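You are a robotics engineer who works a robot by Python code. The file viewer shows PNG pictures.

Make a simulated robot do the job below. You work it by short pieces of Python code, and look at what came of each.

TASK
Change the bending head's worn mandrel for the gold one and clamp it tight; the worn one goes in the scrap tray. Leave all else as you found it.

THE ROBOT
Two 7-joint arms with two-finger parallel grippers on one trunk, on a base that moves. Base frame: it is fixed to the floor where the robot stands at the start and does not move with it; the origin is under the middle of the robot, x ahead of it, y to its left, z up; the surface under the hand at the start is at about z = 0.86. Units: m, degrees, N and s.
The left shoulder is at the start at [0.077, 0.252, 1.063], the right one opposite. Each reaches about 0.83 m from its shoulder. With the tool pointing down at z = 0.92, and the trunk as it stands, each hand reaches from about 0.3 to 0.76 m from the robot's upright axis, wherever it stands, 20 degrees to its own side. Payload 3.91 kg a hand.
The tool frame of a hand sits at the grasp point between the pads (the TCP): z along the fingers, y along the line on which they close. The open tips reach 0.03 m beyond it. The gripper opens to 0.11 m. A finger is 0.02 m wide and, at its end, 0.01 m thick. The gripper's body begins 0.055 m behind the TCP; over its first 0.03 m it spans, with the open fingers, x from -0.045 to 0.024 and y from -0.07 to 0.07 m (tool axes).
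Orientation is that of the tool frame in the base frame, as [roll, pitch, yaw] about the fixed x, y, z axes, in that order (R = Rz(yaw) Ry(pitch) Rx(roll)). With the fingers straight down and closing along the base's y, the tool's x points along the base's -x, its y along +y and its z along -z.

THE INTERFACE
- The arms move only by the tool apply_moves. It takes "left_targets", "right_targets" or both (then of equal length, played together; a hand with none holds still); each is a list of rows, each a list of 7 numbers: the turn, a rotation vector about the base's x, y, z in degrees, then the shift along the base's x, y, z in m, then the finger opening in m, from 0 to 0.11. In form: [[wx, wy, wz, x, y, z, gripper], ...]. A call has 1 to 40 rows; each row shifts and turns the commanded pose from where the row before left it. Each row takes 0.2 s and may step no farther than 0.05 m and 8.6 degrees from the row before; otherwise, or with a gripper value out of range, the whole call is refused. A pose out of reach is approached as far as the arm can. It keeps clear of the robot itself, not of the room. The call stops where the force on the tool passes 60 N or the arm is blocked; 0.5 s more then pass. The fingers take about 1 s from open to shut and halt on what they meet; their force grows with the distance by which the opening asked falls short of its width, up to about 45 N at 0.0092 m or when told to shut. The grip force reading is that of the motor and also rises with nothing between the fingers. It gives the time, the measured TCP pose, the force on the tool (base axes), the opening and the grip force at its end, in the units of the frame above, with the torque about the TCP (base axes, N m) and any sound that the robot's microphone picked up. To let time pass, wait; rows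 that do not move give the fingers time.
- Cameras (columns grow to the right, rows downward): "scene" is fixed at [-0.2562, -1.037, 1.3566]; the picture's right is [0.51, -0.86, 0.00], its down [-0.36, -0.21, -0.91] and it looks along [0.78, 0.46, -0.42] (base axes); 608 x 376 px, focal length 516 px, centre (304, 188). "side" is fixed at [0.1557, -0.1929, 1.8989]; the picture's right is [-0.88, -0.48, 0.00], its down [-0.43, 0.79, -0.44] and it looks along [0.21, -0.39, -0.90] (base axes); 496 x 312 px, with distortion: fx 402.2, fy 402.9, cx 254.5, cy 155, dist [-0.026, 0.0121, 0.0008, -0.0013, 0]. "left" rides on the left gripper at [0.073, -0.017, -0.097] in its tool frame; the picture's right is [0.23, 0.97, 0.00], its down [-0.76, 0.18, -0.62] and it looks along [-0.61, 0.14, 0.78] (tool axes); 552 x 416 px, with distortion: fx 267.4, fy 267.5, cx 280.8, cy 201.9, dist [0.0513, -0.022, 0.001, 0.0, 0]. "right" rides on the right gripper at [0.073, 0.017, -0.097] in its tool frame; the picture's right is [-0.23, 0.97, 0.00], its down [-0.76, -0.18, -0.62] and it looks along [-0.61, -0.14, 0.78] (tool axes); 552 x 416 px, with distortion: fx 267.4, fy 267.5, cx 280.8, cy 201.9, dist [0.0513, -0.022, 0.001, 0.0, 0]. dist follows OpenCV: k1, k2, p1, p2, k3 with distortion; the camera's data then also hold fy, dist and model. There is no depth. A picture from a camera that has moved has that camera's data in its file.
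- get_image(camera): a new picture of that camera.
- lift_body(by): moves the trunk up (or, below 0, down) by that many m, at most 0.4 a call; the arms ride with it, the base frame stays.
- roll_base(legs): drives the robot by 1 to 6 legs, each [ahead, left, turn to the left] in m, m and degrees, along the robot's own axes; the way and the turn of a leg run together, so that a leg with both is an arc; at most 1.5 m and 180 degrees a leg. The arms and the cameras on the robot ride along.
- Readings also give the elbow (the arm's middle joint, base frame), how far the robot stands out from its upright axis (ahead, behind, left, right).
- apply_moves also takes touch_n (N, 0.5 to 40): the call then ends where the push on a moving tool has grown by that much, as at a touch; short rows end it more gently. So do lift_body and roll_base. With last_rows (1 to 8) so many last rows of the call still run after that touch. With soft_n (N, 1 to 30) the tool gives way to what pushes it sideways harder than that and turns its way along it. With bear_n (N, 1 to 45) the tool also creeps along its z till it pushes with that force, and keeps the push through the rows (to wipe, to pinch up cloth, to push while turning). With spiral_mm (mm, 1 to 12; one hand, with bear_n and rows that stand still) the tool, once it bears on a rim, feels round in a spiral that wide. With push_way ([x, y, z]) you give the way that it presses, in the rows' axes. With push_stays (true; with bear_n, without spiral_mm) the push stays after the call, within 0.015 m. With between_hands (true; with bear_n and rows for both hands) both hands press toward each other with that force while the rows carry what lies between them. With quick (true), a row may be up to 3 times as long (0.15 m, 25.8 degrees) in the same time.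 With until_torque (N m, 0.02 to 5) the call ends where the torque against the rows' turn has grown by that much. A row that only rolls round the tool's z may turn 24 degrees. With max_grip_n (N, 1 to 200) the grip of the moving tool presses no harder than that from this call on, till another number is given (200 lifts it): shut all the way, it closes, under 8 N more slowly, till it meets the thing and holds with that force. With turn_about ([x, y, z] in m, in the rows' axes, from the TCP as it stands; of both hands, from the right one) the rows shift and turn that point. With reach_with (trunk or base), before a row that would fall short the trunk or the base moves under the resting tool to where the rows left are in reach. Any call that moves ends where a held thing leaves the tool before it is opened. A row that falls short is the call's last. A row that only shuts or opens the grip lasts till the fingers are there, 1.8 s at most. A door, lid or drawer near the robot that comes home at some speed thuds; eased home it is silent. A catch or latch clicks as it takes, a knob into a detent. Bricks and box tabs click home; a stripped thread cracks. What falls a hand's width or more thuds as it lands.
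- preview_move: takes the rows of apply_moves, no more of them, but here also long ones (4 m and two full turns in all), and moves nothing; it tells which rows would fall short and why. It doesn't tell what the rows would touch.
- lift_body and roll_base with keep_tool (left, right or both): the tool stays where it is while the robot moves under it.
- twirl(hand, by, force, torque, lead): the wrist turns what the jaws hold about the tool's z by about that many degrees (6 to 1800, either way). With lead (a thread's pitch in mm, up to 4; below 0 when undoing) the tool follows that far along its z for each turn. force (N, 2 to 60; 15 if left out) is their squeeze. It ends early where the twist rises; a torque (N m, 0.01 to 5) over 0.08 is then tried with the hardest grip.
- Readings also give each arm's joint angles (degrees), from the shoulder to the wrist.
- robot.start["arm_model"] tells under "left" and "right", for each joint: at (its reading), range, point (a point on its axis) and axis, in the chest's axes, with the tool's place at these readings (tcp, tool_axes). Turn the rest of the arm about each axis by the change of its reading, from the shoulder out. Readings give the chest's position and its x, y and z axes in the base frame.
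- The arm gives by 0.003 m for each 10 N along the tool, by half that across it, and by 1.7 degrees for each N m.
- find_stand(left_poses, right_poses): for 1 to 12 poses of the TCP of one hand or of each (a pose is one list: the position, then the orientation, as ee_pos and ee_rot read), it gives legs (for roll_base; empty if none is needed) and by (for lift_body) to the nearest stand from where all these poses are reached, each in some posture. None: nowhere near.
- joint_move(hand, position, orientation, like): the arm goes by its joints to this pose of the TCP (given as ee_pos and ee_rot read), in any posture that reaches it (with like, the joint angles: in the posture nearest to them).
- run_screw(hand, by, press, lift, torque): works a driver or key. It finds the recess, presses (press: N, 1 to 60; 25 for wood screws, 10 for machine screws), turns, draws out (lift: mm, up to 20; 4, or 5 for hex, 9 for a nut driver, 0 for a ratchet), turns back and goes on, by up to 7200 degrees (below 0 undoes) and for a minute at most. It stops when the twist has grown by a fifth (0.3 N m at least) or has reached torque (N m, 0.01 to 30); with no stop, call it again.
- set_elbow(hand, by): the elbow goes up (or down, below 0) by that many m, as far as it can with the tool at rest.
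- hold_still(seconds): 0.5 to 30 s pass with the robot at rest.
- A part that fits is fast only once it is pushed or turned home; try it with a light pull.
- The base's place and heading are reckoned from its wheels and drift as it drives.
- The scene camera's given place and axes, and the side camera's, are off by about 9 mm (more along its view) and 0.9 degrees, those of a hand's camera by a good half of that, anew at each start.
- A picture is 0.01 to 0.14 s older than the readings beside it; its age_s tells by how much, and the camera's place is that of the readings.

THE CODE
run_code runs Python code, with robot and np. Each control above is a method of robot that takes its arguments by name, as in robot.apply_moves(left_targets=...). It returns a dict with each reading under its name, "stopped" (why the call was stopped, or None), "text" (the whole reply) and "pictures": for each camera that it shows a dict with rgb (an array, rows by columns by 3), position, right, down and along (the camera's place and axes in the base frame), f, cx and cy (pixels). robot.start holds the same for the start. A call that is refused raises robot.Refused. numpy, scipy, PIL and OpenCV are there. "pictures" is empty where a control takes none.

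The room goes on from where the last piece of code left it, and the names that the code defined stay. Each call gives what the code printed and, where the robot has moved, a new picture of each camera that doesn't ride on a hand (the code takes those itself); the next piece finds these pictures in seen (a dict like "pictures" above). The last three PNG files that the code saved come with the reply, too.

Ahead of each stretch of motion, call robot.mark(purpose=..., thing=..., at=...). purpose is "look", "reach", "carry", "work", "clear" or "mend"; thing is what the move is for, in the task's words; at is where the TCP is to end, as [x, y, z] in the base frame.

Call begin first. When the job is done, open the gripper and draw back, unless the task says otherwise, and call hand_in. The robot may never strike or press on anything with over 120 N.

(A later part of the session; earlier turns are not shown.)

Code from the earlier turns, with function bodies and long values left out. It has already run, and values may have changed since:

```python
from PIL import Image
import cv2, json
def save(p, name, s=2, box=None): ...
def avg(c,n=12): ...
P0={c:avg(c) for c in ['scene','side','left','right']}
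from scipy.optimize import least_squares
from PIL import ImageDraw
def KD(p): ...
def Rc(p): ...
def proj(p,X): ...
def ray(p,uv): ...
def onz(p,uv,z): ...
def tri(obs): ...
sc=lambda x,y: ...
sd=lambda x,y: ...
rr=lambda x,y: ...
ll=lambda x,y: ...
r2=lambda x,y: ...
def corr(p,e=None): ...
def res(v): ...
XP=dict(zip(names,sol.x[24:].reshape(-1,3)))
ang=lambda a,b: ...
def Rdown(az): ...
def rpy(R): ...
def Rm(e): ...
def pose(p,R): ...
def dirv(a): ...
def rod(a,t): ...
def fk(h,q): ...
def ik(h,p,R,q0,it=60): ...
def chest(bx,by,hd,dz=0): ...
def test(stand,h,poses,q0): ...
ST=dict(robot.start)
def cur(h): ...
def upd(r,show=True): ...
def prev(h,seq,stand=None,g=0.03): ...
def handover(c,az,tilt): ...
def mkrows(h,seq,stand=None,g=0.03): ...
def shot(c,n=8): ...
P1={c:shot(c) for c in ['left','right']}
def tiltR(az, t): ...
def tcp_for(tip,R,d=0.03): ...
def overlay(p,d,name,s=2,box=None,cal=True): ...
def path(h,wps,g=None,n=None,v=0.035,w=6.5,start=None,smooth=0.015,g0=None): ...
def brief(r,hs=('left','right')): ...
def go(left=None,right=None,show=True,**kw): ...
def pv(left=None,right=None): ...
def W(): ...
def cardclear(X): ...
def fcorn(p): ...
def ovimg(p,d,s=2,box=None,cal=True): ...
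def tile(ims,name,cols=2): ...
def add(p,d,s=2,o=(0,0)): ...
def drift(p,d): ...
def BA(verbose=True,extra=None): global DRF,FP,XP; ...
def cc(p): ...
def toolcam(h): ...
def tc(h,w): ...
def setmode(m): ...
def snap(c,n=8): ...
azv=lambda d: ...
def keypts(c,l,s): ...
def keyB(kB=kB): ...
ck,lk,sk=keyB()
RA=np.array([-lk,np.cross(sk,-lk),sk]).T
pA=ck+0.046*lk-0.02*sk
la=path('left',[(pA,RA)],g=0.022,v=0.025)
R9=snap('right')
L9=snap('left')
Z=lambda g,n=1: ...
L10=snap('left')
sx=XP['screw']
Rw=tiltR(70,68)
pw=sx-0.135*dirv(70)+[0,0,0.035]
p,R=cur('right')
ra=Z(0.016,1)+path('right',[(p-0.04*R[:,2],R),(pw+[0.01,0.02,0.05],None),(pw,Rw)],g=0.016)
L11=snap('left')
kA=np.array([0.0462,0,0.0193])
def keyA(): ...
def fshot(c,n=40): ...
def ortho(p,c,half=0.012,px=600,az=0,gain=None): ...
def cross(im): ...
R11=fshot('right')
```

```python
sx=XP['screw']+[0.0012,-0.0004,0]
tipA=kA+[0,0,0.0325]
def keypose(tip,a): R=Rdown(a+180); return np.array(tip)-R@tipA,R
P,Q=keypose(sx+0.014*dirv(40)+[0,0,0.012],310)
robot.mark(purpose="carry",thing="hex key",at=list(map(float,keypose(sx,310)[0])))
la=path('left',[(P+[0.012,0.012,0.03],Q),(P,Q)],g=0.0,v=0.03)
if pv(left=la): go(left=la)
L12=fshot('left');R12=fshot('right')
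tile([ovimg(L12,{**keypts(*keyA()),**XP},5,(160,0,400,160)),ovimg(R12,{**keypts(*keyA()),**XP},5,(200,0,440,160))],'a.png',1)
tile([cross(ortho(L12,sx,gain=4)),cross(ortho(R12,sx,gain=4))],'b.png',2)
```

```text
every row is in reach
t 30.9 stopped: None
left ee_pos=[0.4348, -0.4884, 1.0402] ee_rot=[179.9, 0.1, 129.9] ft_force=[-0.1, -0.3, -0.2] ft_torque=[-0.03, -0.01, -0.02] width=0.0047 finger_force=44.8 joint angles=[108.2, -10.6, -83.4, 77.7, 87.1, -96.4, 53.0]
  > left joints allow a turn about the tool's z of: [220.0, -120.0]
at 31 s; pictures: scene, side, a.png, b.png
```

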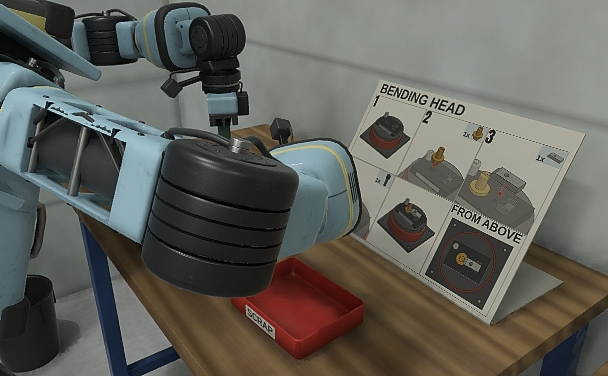

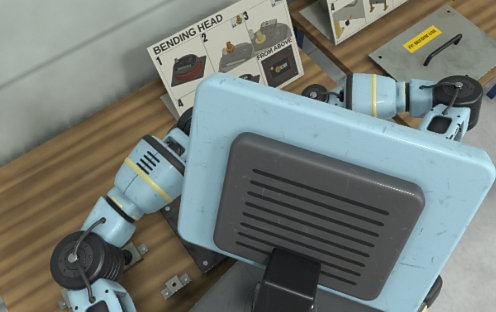

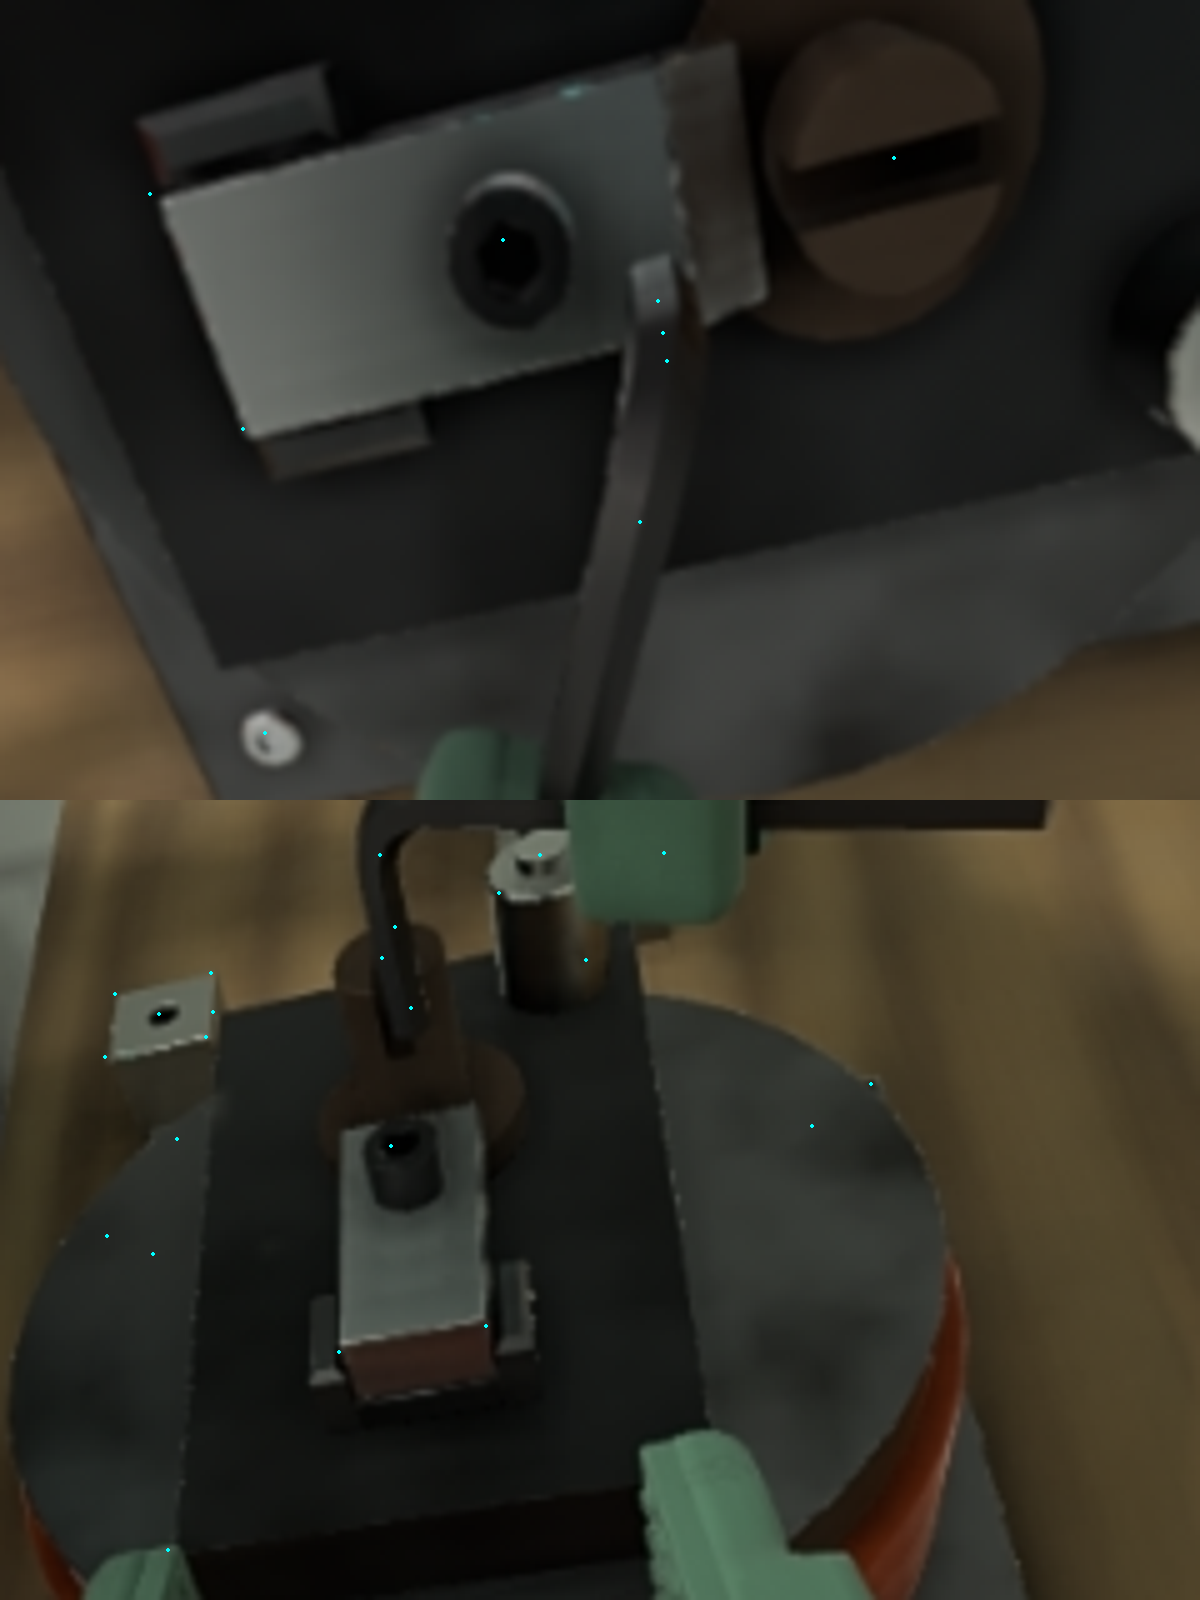

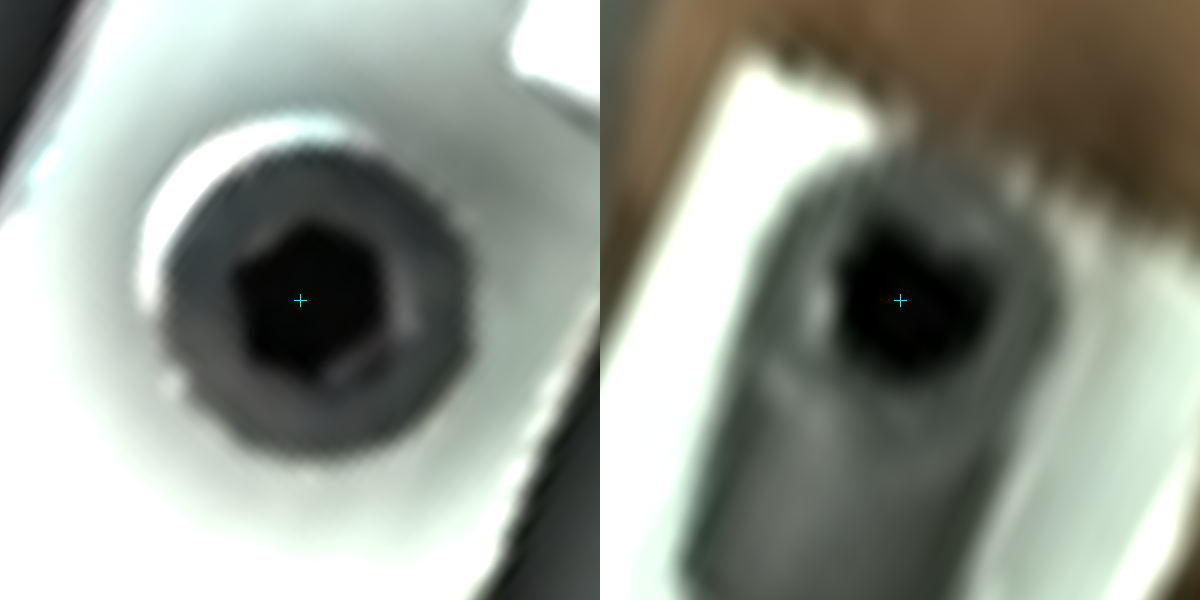

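```python
from scipy.ndimage import map_coordinates
def samp(p,X):
    uv=np.atleast_2d(proj(cc(p),X))-0.5; g=p['fl'].mean(2); return map_coordinates(g,[uv[:,1],uv[:,0]],order=3)
def hexfit(p,c):
    c=np.array(c,float); th=np.arange(0,360,3.); rs=np.linspace(0.001,0.005,81)
    for it in range(3):
        X=np.array([c+r*dirv(t) for t in th for r in rs]); I=samp(p,X).reshape(len(th),-1)
        lo=I[:,:10].mean(); rad=[]
        for row in I:
            hi=row[60:].mean(); k=np.argmax(row>(lo+hi)/2); rad.append(rs[k])
        rad=np.array(rad); e1=2*np.mean(rad*np.exp(1j*np.radians(th))); c[:2]+=[e1.real,e1.imag]
    e6=2*np.mean(rad*np.exp(6j*np.radians(th)))
    return c,rad.mean(),np.degrees(np.angle(e6))/6%60,abs(e6)
def circfit(p,c,r0,dr=0.0012,th=np.arange(0,360,5.),sign=1,fixr=None):
    c=np.array(c,float); rs=np.linspace(r0-dr,r0+dr,61)
    for it in range(3):
        X=np.array([c+r*dirv(t) for t in th for r in rs]); I=samp(p,X).reshape(len(th),-1)
        G=np.gradient(I,axis=1); G=np.abs(G) if sign==0 else sign*G
        rad=rs[np.argmax(G,1)]
        f=least_squares(lambda v:((fixr or v[2])+v[0]*np.cos(np.radians(th))+v[1]*np.sin(np.radians(th))-rad)/1e-4,[0,0,r0],loss='soft_l1'); c[:2]+=f.x[:2]
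    return c,f.x[2],np.std(f.fun)*0.1
print(hexfit(L12,sx+[0.0005,0,0])); print(circfit(L12,sx+[0.0005,0,0],0.0064))
def wire(im,p,segs,s,box,col=(0,255,255)):
    d=ImageDraw.Draw(im)
    for sg in segs:
        uv=(np.atleast_2d(proj(cc(p),sg))-box[:2])*s; d.line([tuple(x) for x in uv],fill=col)
    return im
def crop(p,box,s,gain=1,gam=1):
    a=p.get('fl',p['rgb']).astype(np.float32)[box[1]:box[3],box[0]:box[2]]
    a=cv2.resize(a,None,fx=s,fy=s,interpolation=cv2.INTER_CUBIC)
    return Image.fromarray((255*np.clip(a*gain/255,0,1)**gam).astype(np.uint8))
def keywire(c,l,s,Ls=0.0325,Ll=0.0925):
    n=np.cross(s,l); rc=0.003464; sg=[]
    hx=lambda a,b:[rc*(np.cos(t)*a+np.sin(t)*b) for t in np.radians(np.arange(0,361,60))]
    sg.append([c+Ls*s+x for x in hx(l,n)]); sg.append([c+Ll*l+x for x in hx(s,n)])
    for x in hx(l,n)[:6]: sg.append([c+0.010*s+x,c+0.016*s+x])
    for x in hx(s,n)[:6]: sg.append([c+0.016*l+x,c+0.022*l+x]); sg.append([c+0.07*l+x,c+0.076*l+x])
    return sg
def ring(c,r,n=48,ph=0): return [np.array(c)+r*dirv(t+ph) for t in np.linspace(0,360,n+1)]
b1=(240,25,320,125); b2=(255,0,335,100)
tile([wire(crop(L12,b1,10,2,.7),L12,keywire(*keyA()),10,b1),wire(crop(R12,b2,10,2,.7),R12,keywire(*keyA()),10,b2)],'a.png')
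b3=(260,0,420,60)
tile([wire(crop(R12,b3,9,2,.7),R12,keywire(*keyA()),9,b3),crop(R12,b3,9,3,.8)],'b.png',1)
```

```text
(array([ 0.3952, -0.4641,  0.9754]), np.float64(0.003032916666666667), np.float64(35.99572252563097), np.float64(0.00015343422669524776))
(array([ 0.3955, -0.4641,  0.9754]), np.float64(0.006350957602256731), np.float64(0.1095087311922664))
at 31 s; pictures: a.png, b.png
```

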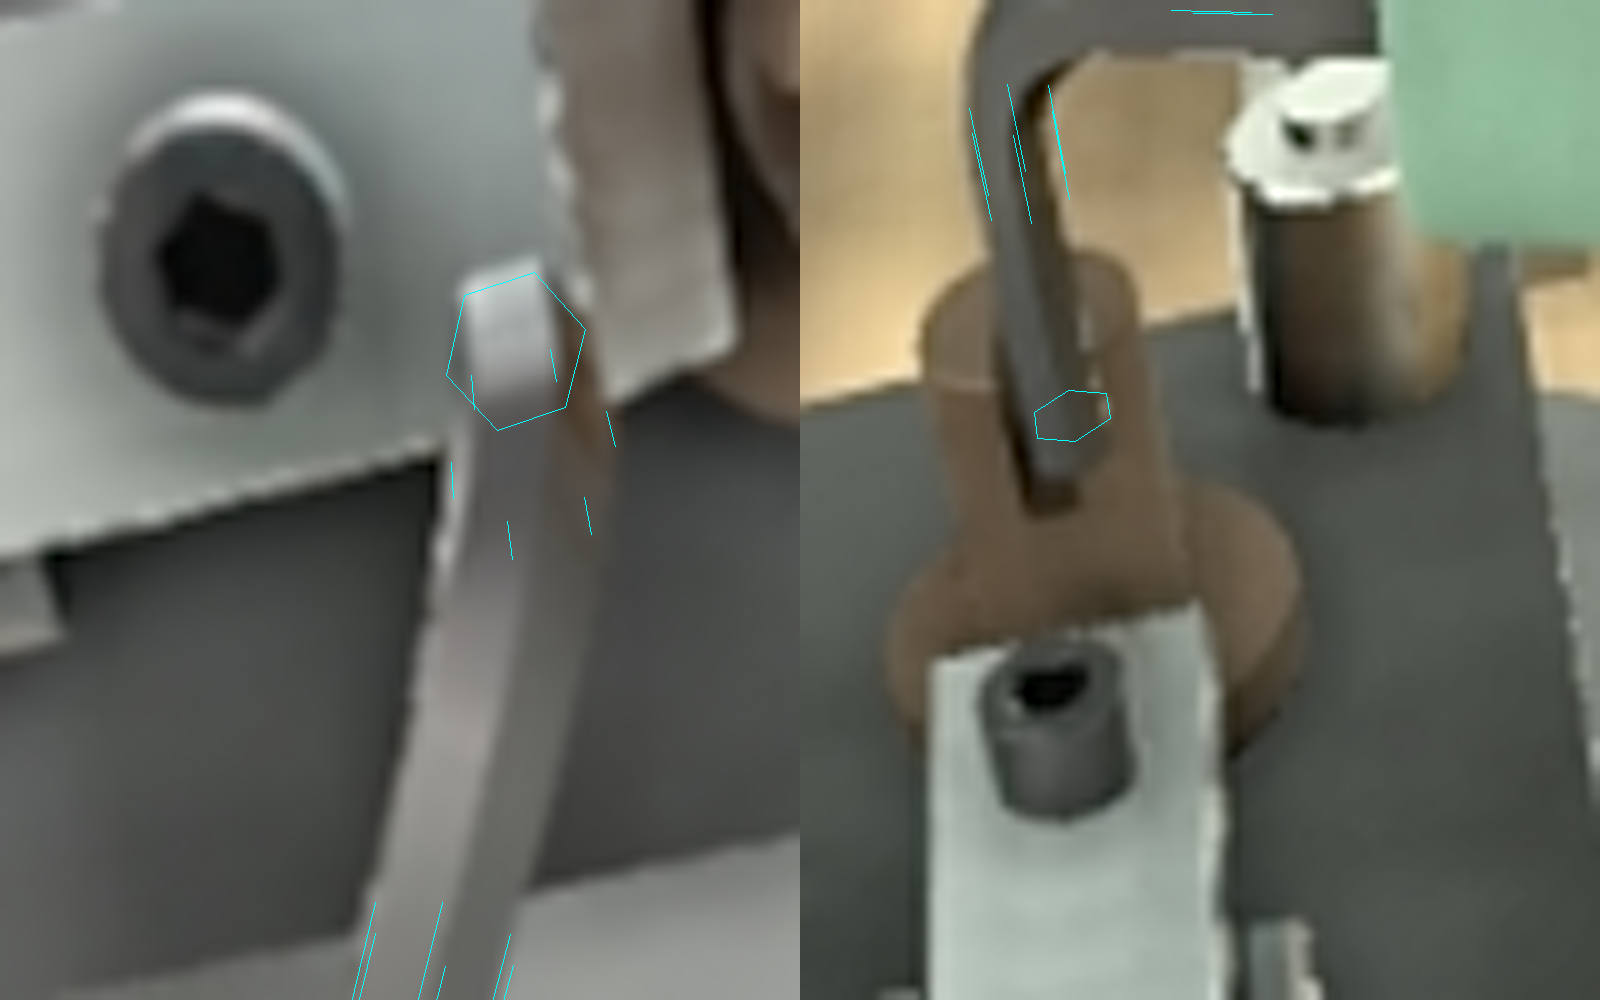

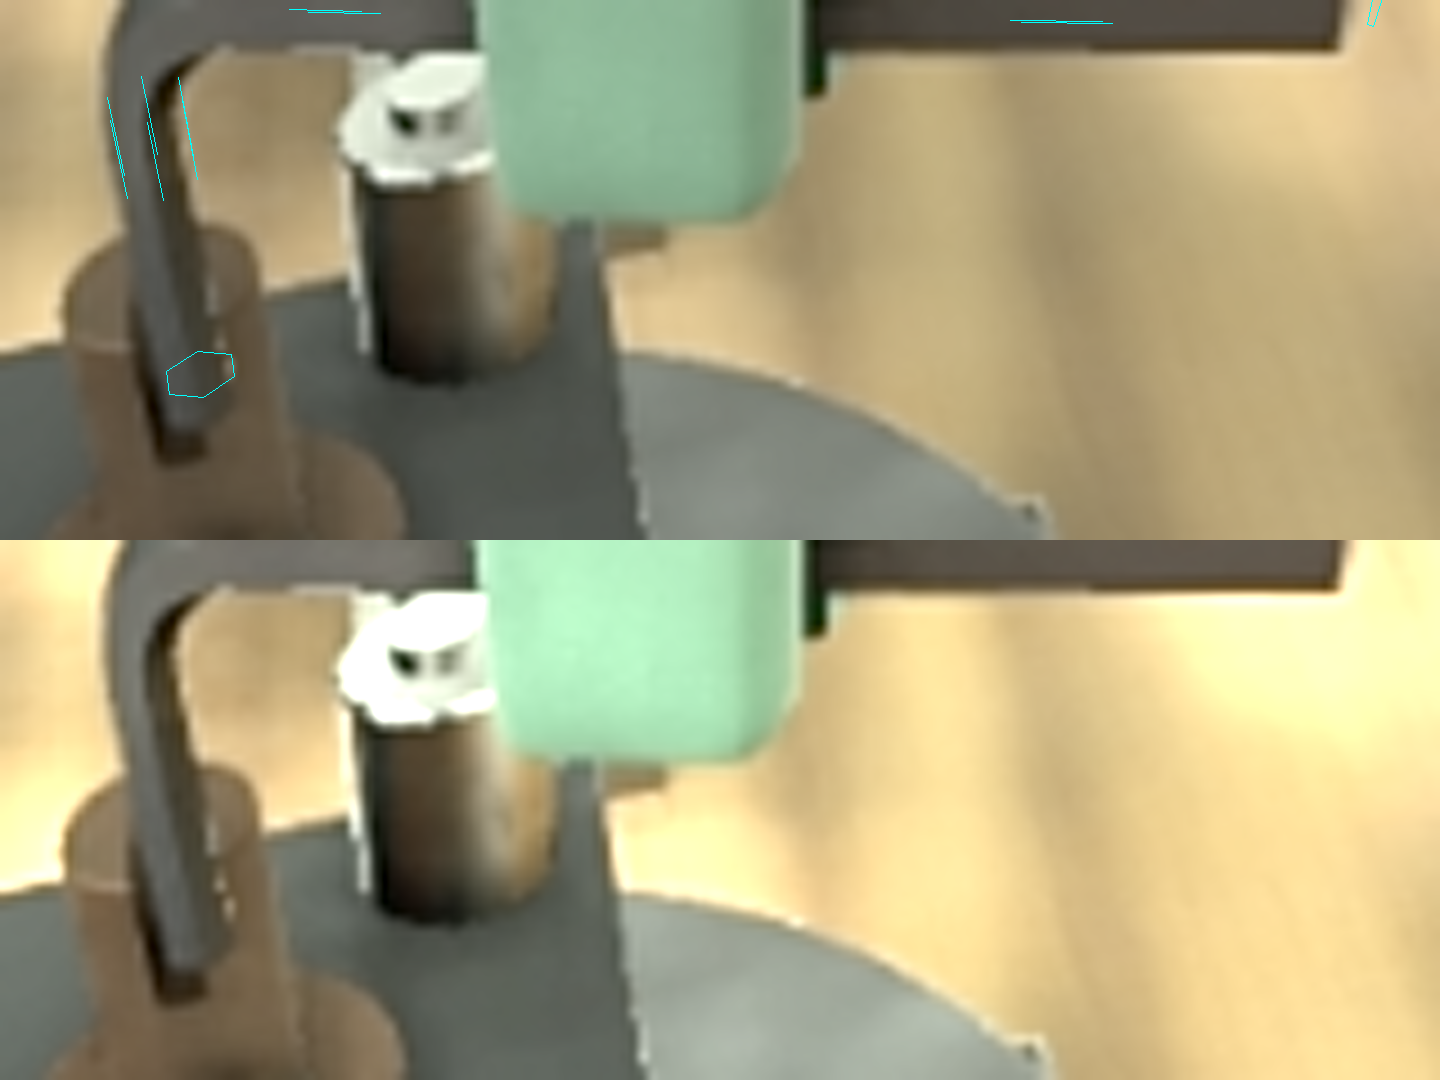

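```python
kA=np.array([0.0470,0.0001,0.0193]); tipA=kA+[0,0,0.0325]
sL=np.array([0.3953,-0.4639,0.9754])
P,Q=keypose(sL+[0,0,0.0055],335)
go(left=path('left',[(P,Q)],g=0.0,n=6)+Z(0.0,2))
L13=fshot('left');R13=fshot('right')
b1=(255,30,325,100); b2=(248,30,318,100)
def view2(Lp,Rp,name='a.png',b1=b1,b2=b2,s=11):
    tile([wire(crop(Lp,b1,s,2,.7),Lp,keywire(*keyA())+[ring(sL,.0064)],s,b1),wire(crop(Rp,b2,s,2,.7),Rp,keywire(*keyA())+[ring(sL,.0064)],s,b2),crop(Lp,b1,s,2,.7),crop(Rp,b2,s,2,.7)],name)
view2(L13,R13)
def tipw(): p,R=cur('left'); return p+R@tipA
print(tipw())
```

```text
t 32.7 stopped: None
left ee_pos=[0.4378, -0.484, 1.0324] ee_rot=[179.8, 0.2, 155.1] ft_force=[0.0, -0.6, -0.1] ft_torque=[0.0, -0.01, 0.0] width=0.0047 finger_force=45.5 joint angles=[108.2, -9.7, -84.0, 78.5, 87.0, -96.0, 78.2]
  > left_mean force: [0.22, 0.01, 0.06]
  > right_mean force: [-0.06, -0.07, -0.15]
  > left joints allow a turn about the tool's z of: [250.0, -90.0]
[ 0.3955 -0.464   0.9804]
at 33 s; pictures: scene, side, a.png
```

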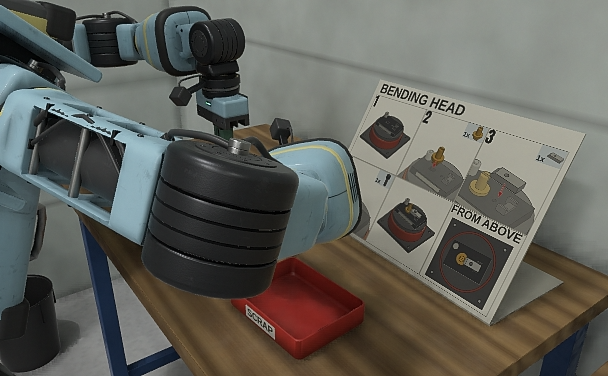

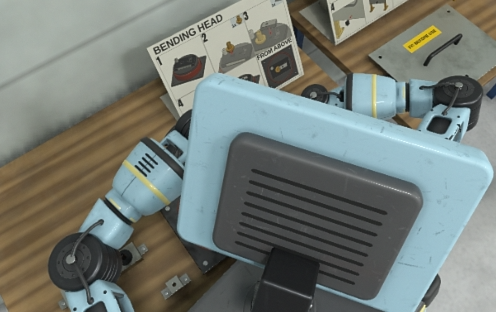

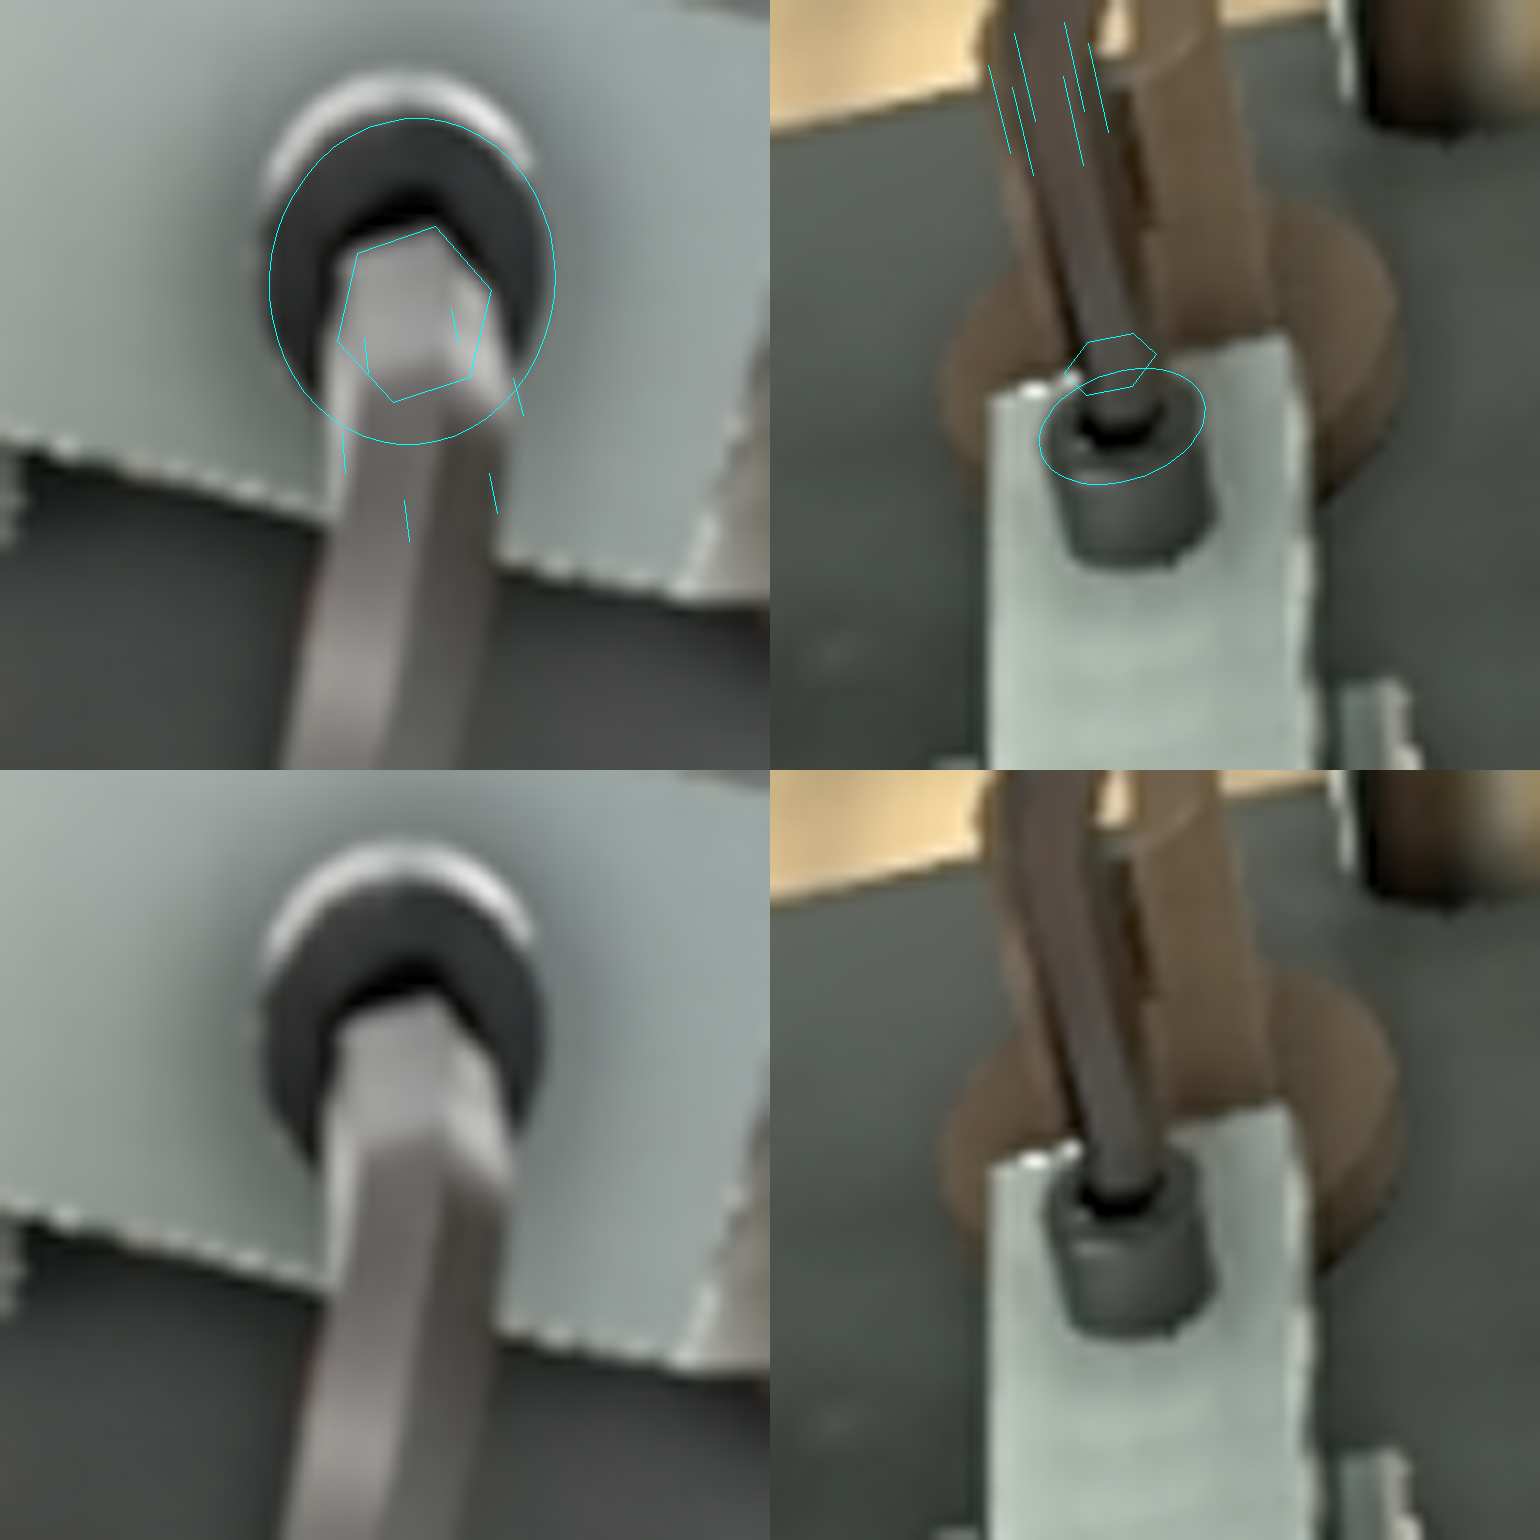

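```python
robot.mark(purpose="work",thing="clamp screw",at=list(map(float,keypose(sL,335)[0])))
d=0.0007*dirv(155)-0.0002*dirv(65)
def row(d=(0,0,0),w=(0,0,0),g=0.0): return [*map(float,w),*map(float,d),float(g)]
go(left=[row(d+[0,0,-0.0005])]+[row((0,0,-0.0007))]*12,touch_n=4)
print(tipw())
L14=fshot('left',16);R14=fshot('right',16)
def view1(Lp,Rp,name='a.png',b1=(255,30,325,100),b2=(248,30,318,100),s=10):
    tile([wire(crop(Lp,b1,s,2,.7),Lp,keywire(*keyA()),s,b1),crop(Rp,b2,s,2,.7)],name)
view1(L14,R14)
```

```text
t 36.1 stopped: stopped in row 13 (left hand): the force on the tool changed by as much as was asked; the commanded pose now lies on the row's line, as far along as the tool got
left ee_pos=[0.4363, -0.485, 1.0261] ee_rot=[179.7, 0.2, 155.0] ft_force=[0.0, -0.4, 1.3] ft_torque=[-0.01, 0.0, 0.03] width=0.0047 finger_force=45.2 joint angles=[107.5, -9.8, -84.5, 78.7, 86.4, -95.5, 78.2]
  > left joints allow a turn about the tool's z of: [250.0, -90.0]
  > stopped in row 13 (left hand): the force on the tool changed by as much as was asked; the commanded pose now lies on the row's line, as far along as the tool got
[ 0.394  -0.4649  0.9741]
at 36 s; pictures: scene, side, a.png
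```

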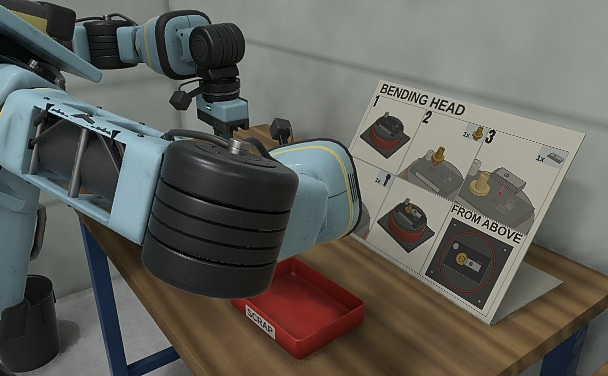

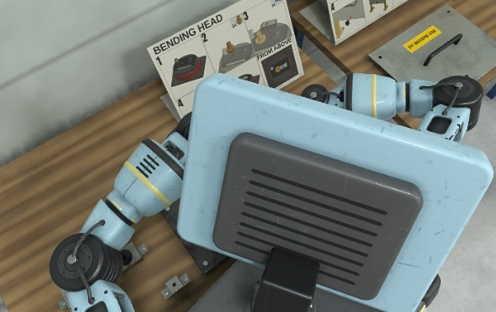

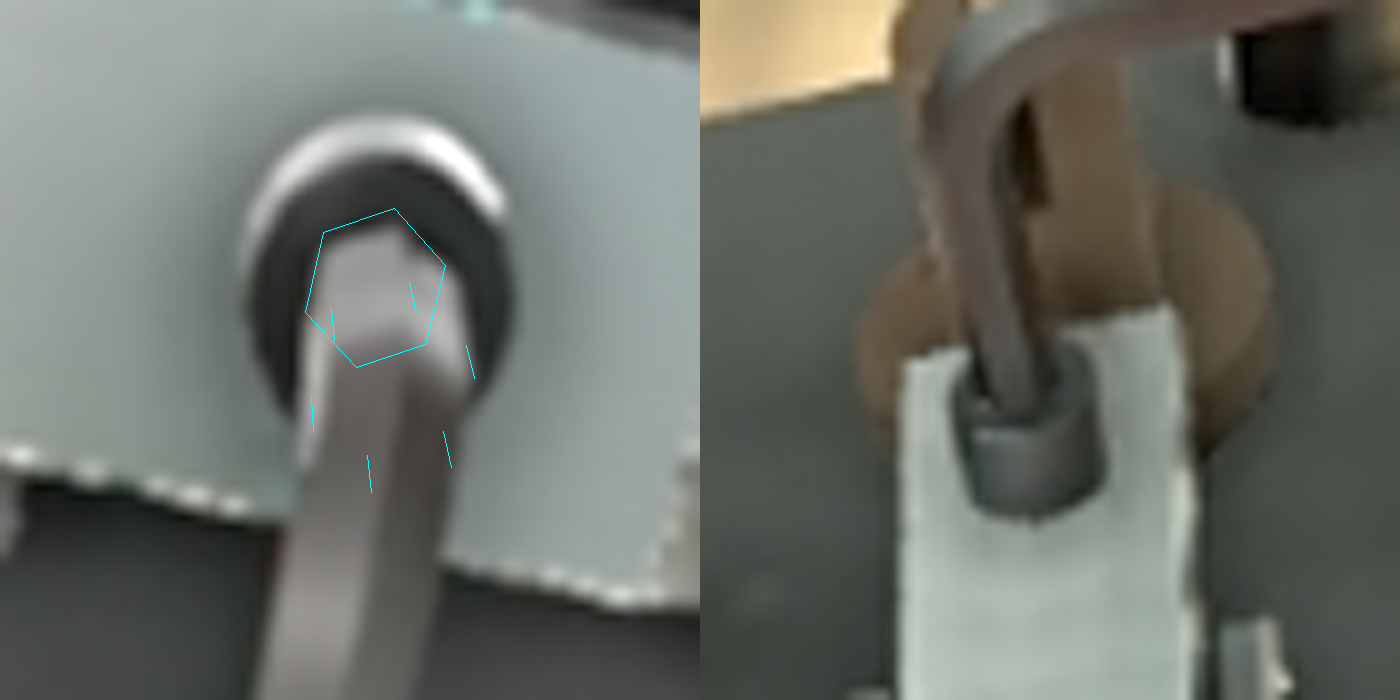

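```python
AXS=tipw().copy(); KIN=cur('left')
def wrench(h='left'):
    F=np.array(ST[h+'_ft_force']);T=np.array(ST[h+'_ft_torque']); p,R=cur(h)
    Ta=T+np.cross(p-AXS,F)
    print('a=%.1f'%((azv(R[:,0])+180)%360),'F tool',np.round(R.T@F,1),'T tool',np.round(R.T@T,2),'T axis %.2f'%Ta[2],'tip off',np.round(1000*R.T@(tipw()-AXS),1))
    return F,Ta[2]
def swing(deg,n,dz=0,**kw):
    p,R=cur('left'); r=go(left=[row((0,0,dz/n),(0,0,deg/n))]*n,turn_about=list(map(float,AXS-p)),show=False,**kw)
    if r['stopped'] or 'sound' in r['text'] or 'heard' in r['text']: print(r['text'])
    return wrench()
swing(8,4,dz=-0.0003,touch_n=25)
L15=fshot('left',16);R15=fshot('right',16); view1(L15,R15)
```

```text
a=342.8 F tool [ 1.3  0.  -1.9] T tool [0.07 0.08 0.13] T axis -0.13 tip off [ 0.6 -0.1  0.6]
at 37 s; pictures: scene, side, a.png
```

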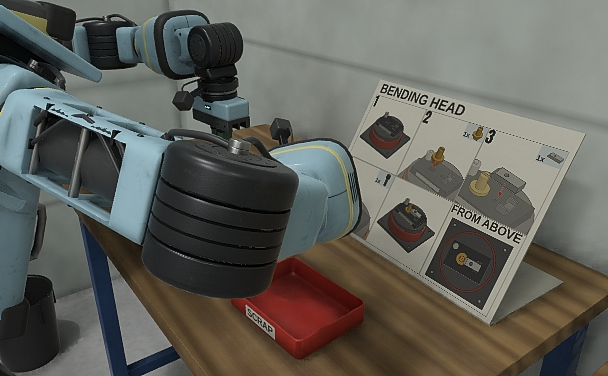

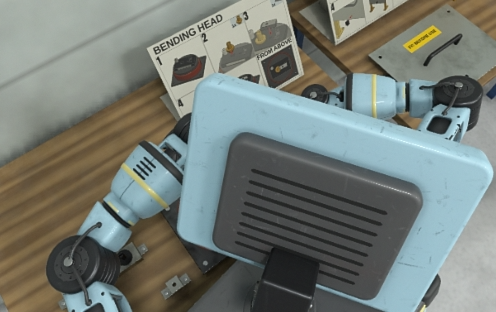

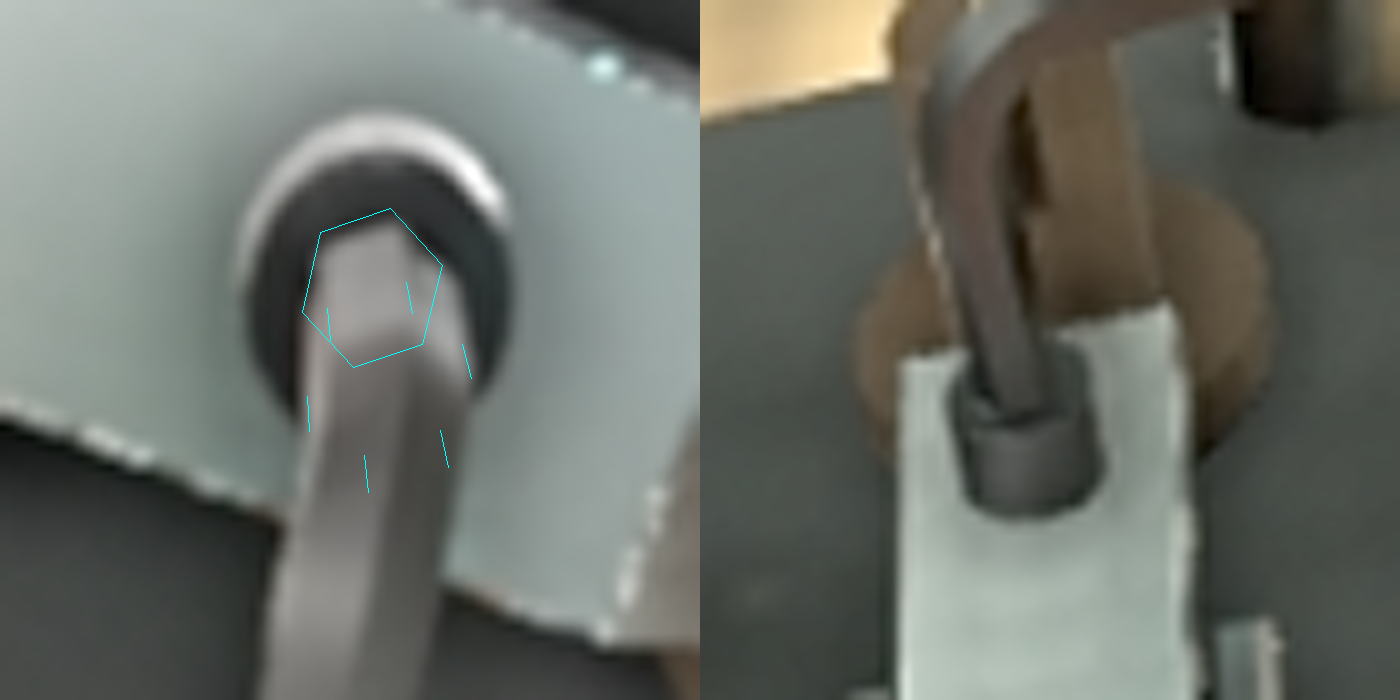

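```python
LOG=[]
for i in range(4):
    F,T=swing(4,2); LOG.append(T)
    if np.linalg.norm(F)>10 or abs(T)>1.0: break
L15=fshot('left',16);R15=fshot('right',16); view1(L15,R15)
```

```text
a=346.7 F tool [-1.4  0.  -2.5] T tool [0.06 0.13 0.11] T axis -0.11 tip off [-0.7  0.1 -0.3]
a=350.8 F tool [-0.7  0.5 -0.6] T tool [0.06 0.03 0.07] T axis -0.04 tip off [-2.   0.5 -0.6]
a=354.7 F tool [-2.  -0.2 -2.4] T tool [0.06 0.03 0.09] T axis -0.10 tip off [-0.2  1.9  0.1]
a=358.8 F tool [-1.4  0.4 -1.1] T tool [0.07 0.06 0.07] T axis -0.05 tip off [-0.2 -0.7  0.6]
at 40 s; pictures: scene, side, a.png
```

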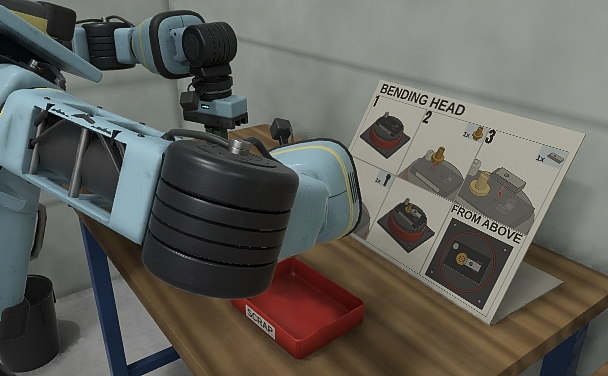

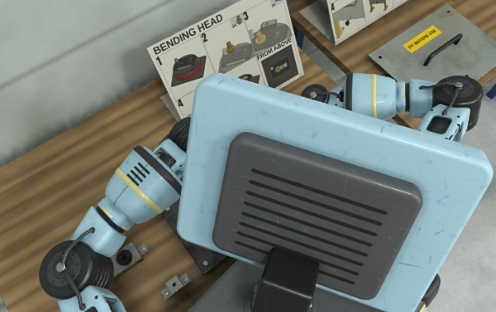

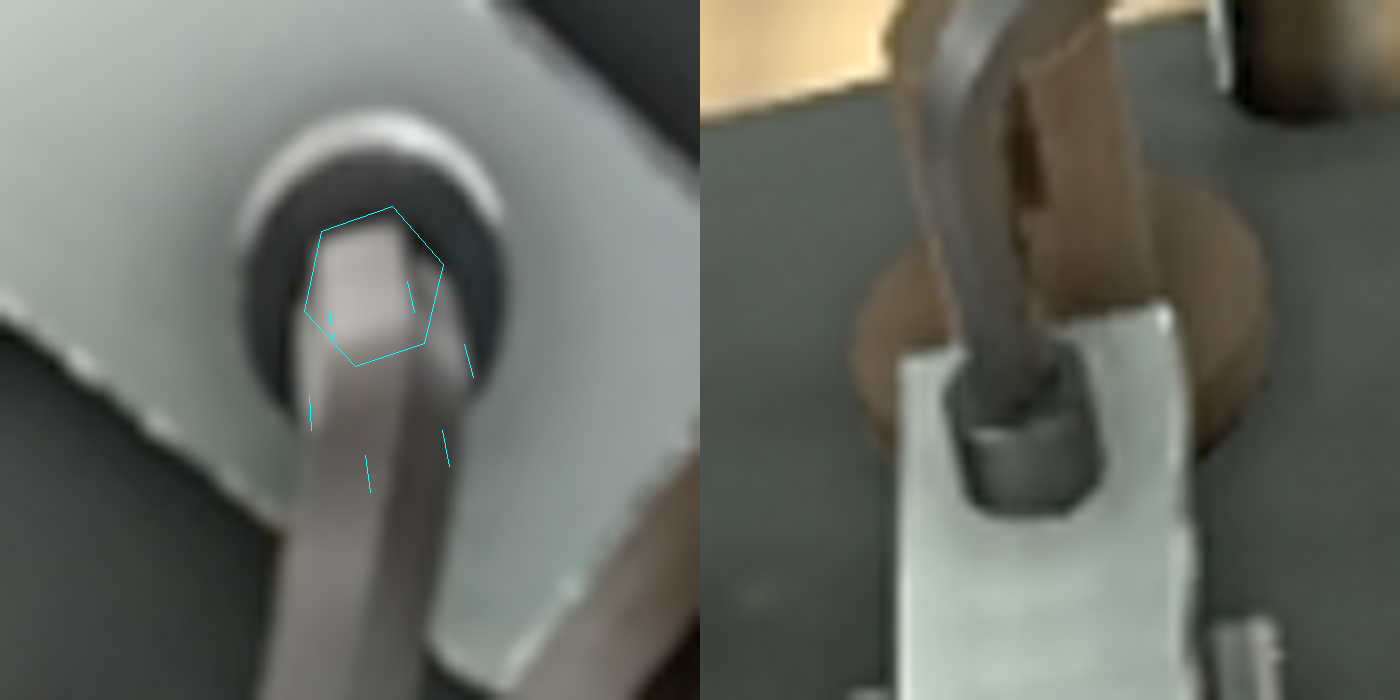

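```python
swing(60,10,dz=0.0003,until_torque=0.8)
print(ST['left_joint angles'])
robot.mark(purpose="clear",thing="hex key",at=[0.5,-0.2,1.12])
p,R=cur('left')
go(left=[row((0,0,0.002)),row((0,0,0.004)),row((0,0,0.005)),row(0.007*dirv(-30)+[0,0,0.004],(0,0,-3)),row(0.007*dirv(-30)+[0,0,0.002],(0,0,-3))])
L16=fshot('left');R16=fshot('right')
sL=np.array([0.3950,-0.4641,0.9775])
print(hexfit(L16,sL),circfit(L16,sL,0.0064))
tile([cross(ortho(L16,sL,gain=4)),cross(ortho(R16,sL,gain=4))],'b.png',2)
tile([ovimg(L16,{**keypts(*keyA())},4,(160,0,400,160)),ovimg(R16,{**keypts(*keyA())},4,(200,0,440,160))],'a.png',1)
```

```text
a=59.3 F tool [ 2.5 -1.5 -0.6] T tool [ 0.05  0.14 -0.04] T axis -0.03 tip off [-0.3 -0.9  0.4]
[104.9, -0.1, -82.4, 96.5, 85.8, -98.1, 170.3]
t 44.0 stopped: None
left ee_pos=[0.4322, -0.4304, 1.043] ee_rot=[179.8, 0.2, -127.1] ft_force=[0.1, 0.9, -0.3] ft_torque=[-0.01, 0.01, -0.03] width=0.0047 finger_force=45.4 joint angles=[106.5, -1.1, -80.9, 92.5, 87.3, -99.5, 161.1]
  > left joints allow a turn about the tool's z of: [330.0, -10.0]
(array([ 0.3946, -0.4644,  0.9775]), np.float64(0.0031366666666666674), np.float64(50.028560750449486), np.float64(8.825155613507101e-05)) (array([ 0.3947, -0.464 ,  0.9775]), np.float64(0.006358569182273903), np.float64(0.28213719935134635))
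at 44 s; pictures: scene, side, b.png, a.png
```

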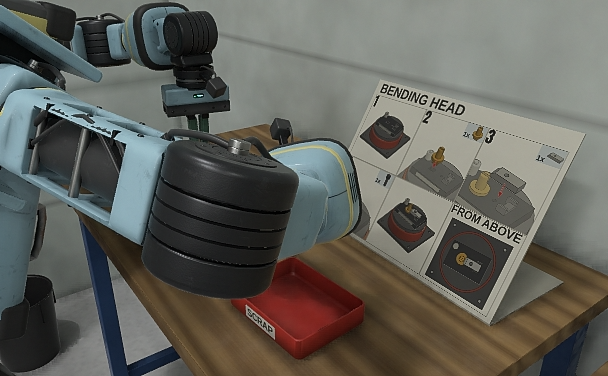

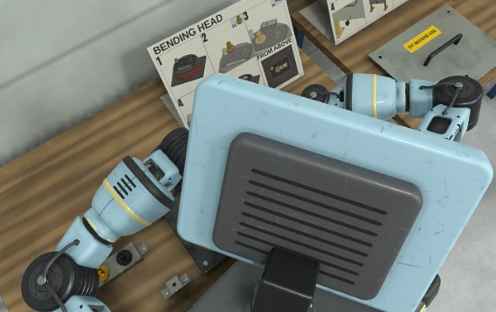

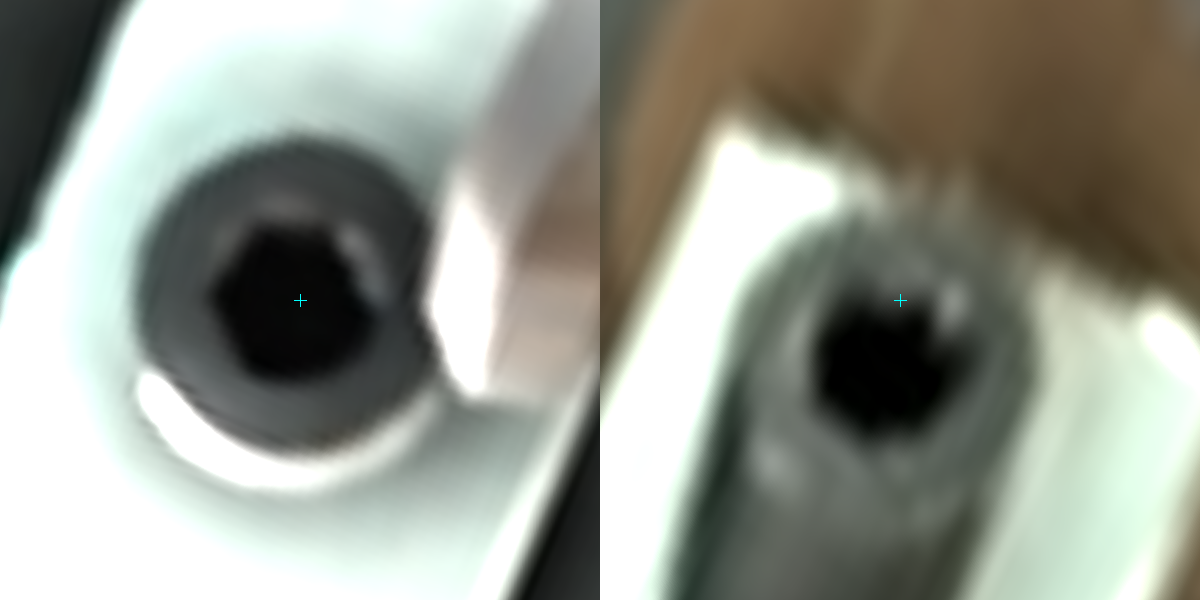

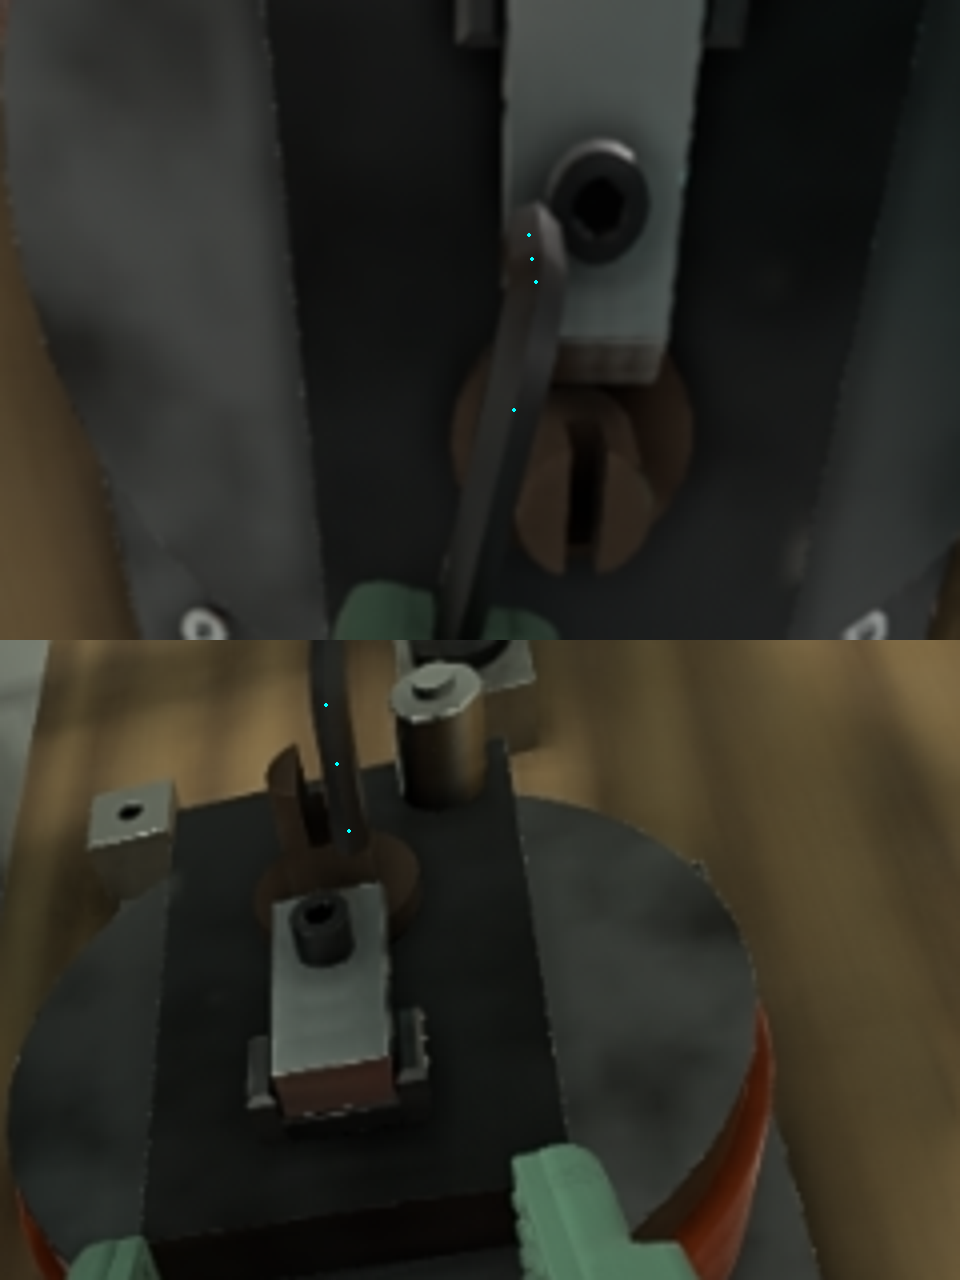

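```python
sR=np.array([0.3950,-0.4640,0.9760])
LW=(np.array([0.45,0.03,1.07]),tiltR(255,58))
robot.mark(purpose="reach",thing="clamp screw",at=[0.395,-0.464,0.999])
p,R=cur('left')
la=path('left',[(p+[0.02,0.04,0.05],None),([0.47,-0.15,1.10],None),LW],g=0.0,n=22,v=0.03)
la=path('left',[(p+[0.02,0.04,0.05],None),([0.47,-0.15,1.10],None),LW],g=0.0,n=16,v=0.03)+Z(0.0,5)
p,R=cur('right')
ra=Z(0.05,3)+path('right',[(sR+[-0.006,-0.02,0.075],tiltR(66,8)),(sR+[0,0,0.04],Rdown(66))],g=0.026,n=18)
if pv(la,ra): go(la,ra)
L17=fshot('left',16);R17=fshot('right')
tile([ovimg(R17,{**XP,**fcorn(R17)},5,(160,40,400,230)),ovimg(L17,XP,2)],'a.png',1)
```

```text
every row is in reach
t 48.6 stopped: None
left ee_pos=[0.4489, 0.0279, 1.0687] ee_rot=[179.9, -57.9, -105.0] ft_force=[0.8, 0.3, 0.1] ft_torque=[0.03, -0.01, -0.01] width=0.0047 finger_force=44.9 joint angles=[67.9, 107.7, -62.7, 121.9, 154.9, -67.1, 83.5]
right ee_pos=[0.3944, -0.4643, 1.0163] ee_rot=[179.7, 0.0, 66.1] ft_force=[-0.3, 0.3, 0.4] ft_torque=[-0.01, 0.0, 0.01] width=0.0258 finger_force=0.0 joint angles=[101.4, 37.8, -79.6, 127.1, -92.3, 98.2, 7.5]
  > left joints allow a turn about the tool's z of: [270.0, -90.0]
  > right joints allow a turn about the tool's z of: [160.0, -180.0]
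at 49 s; pictures: scene, side, a.png
```

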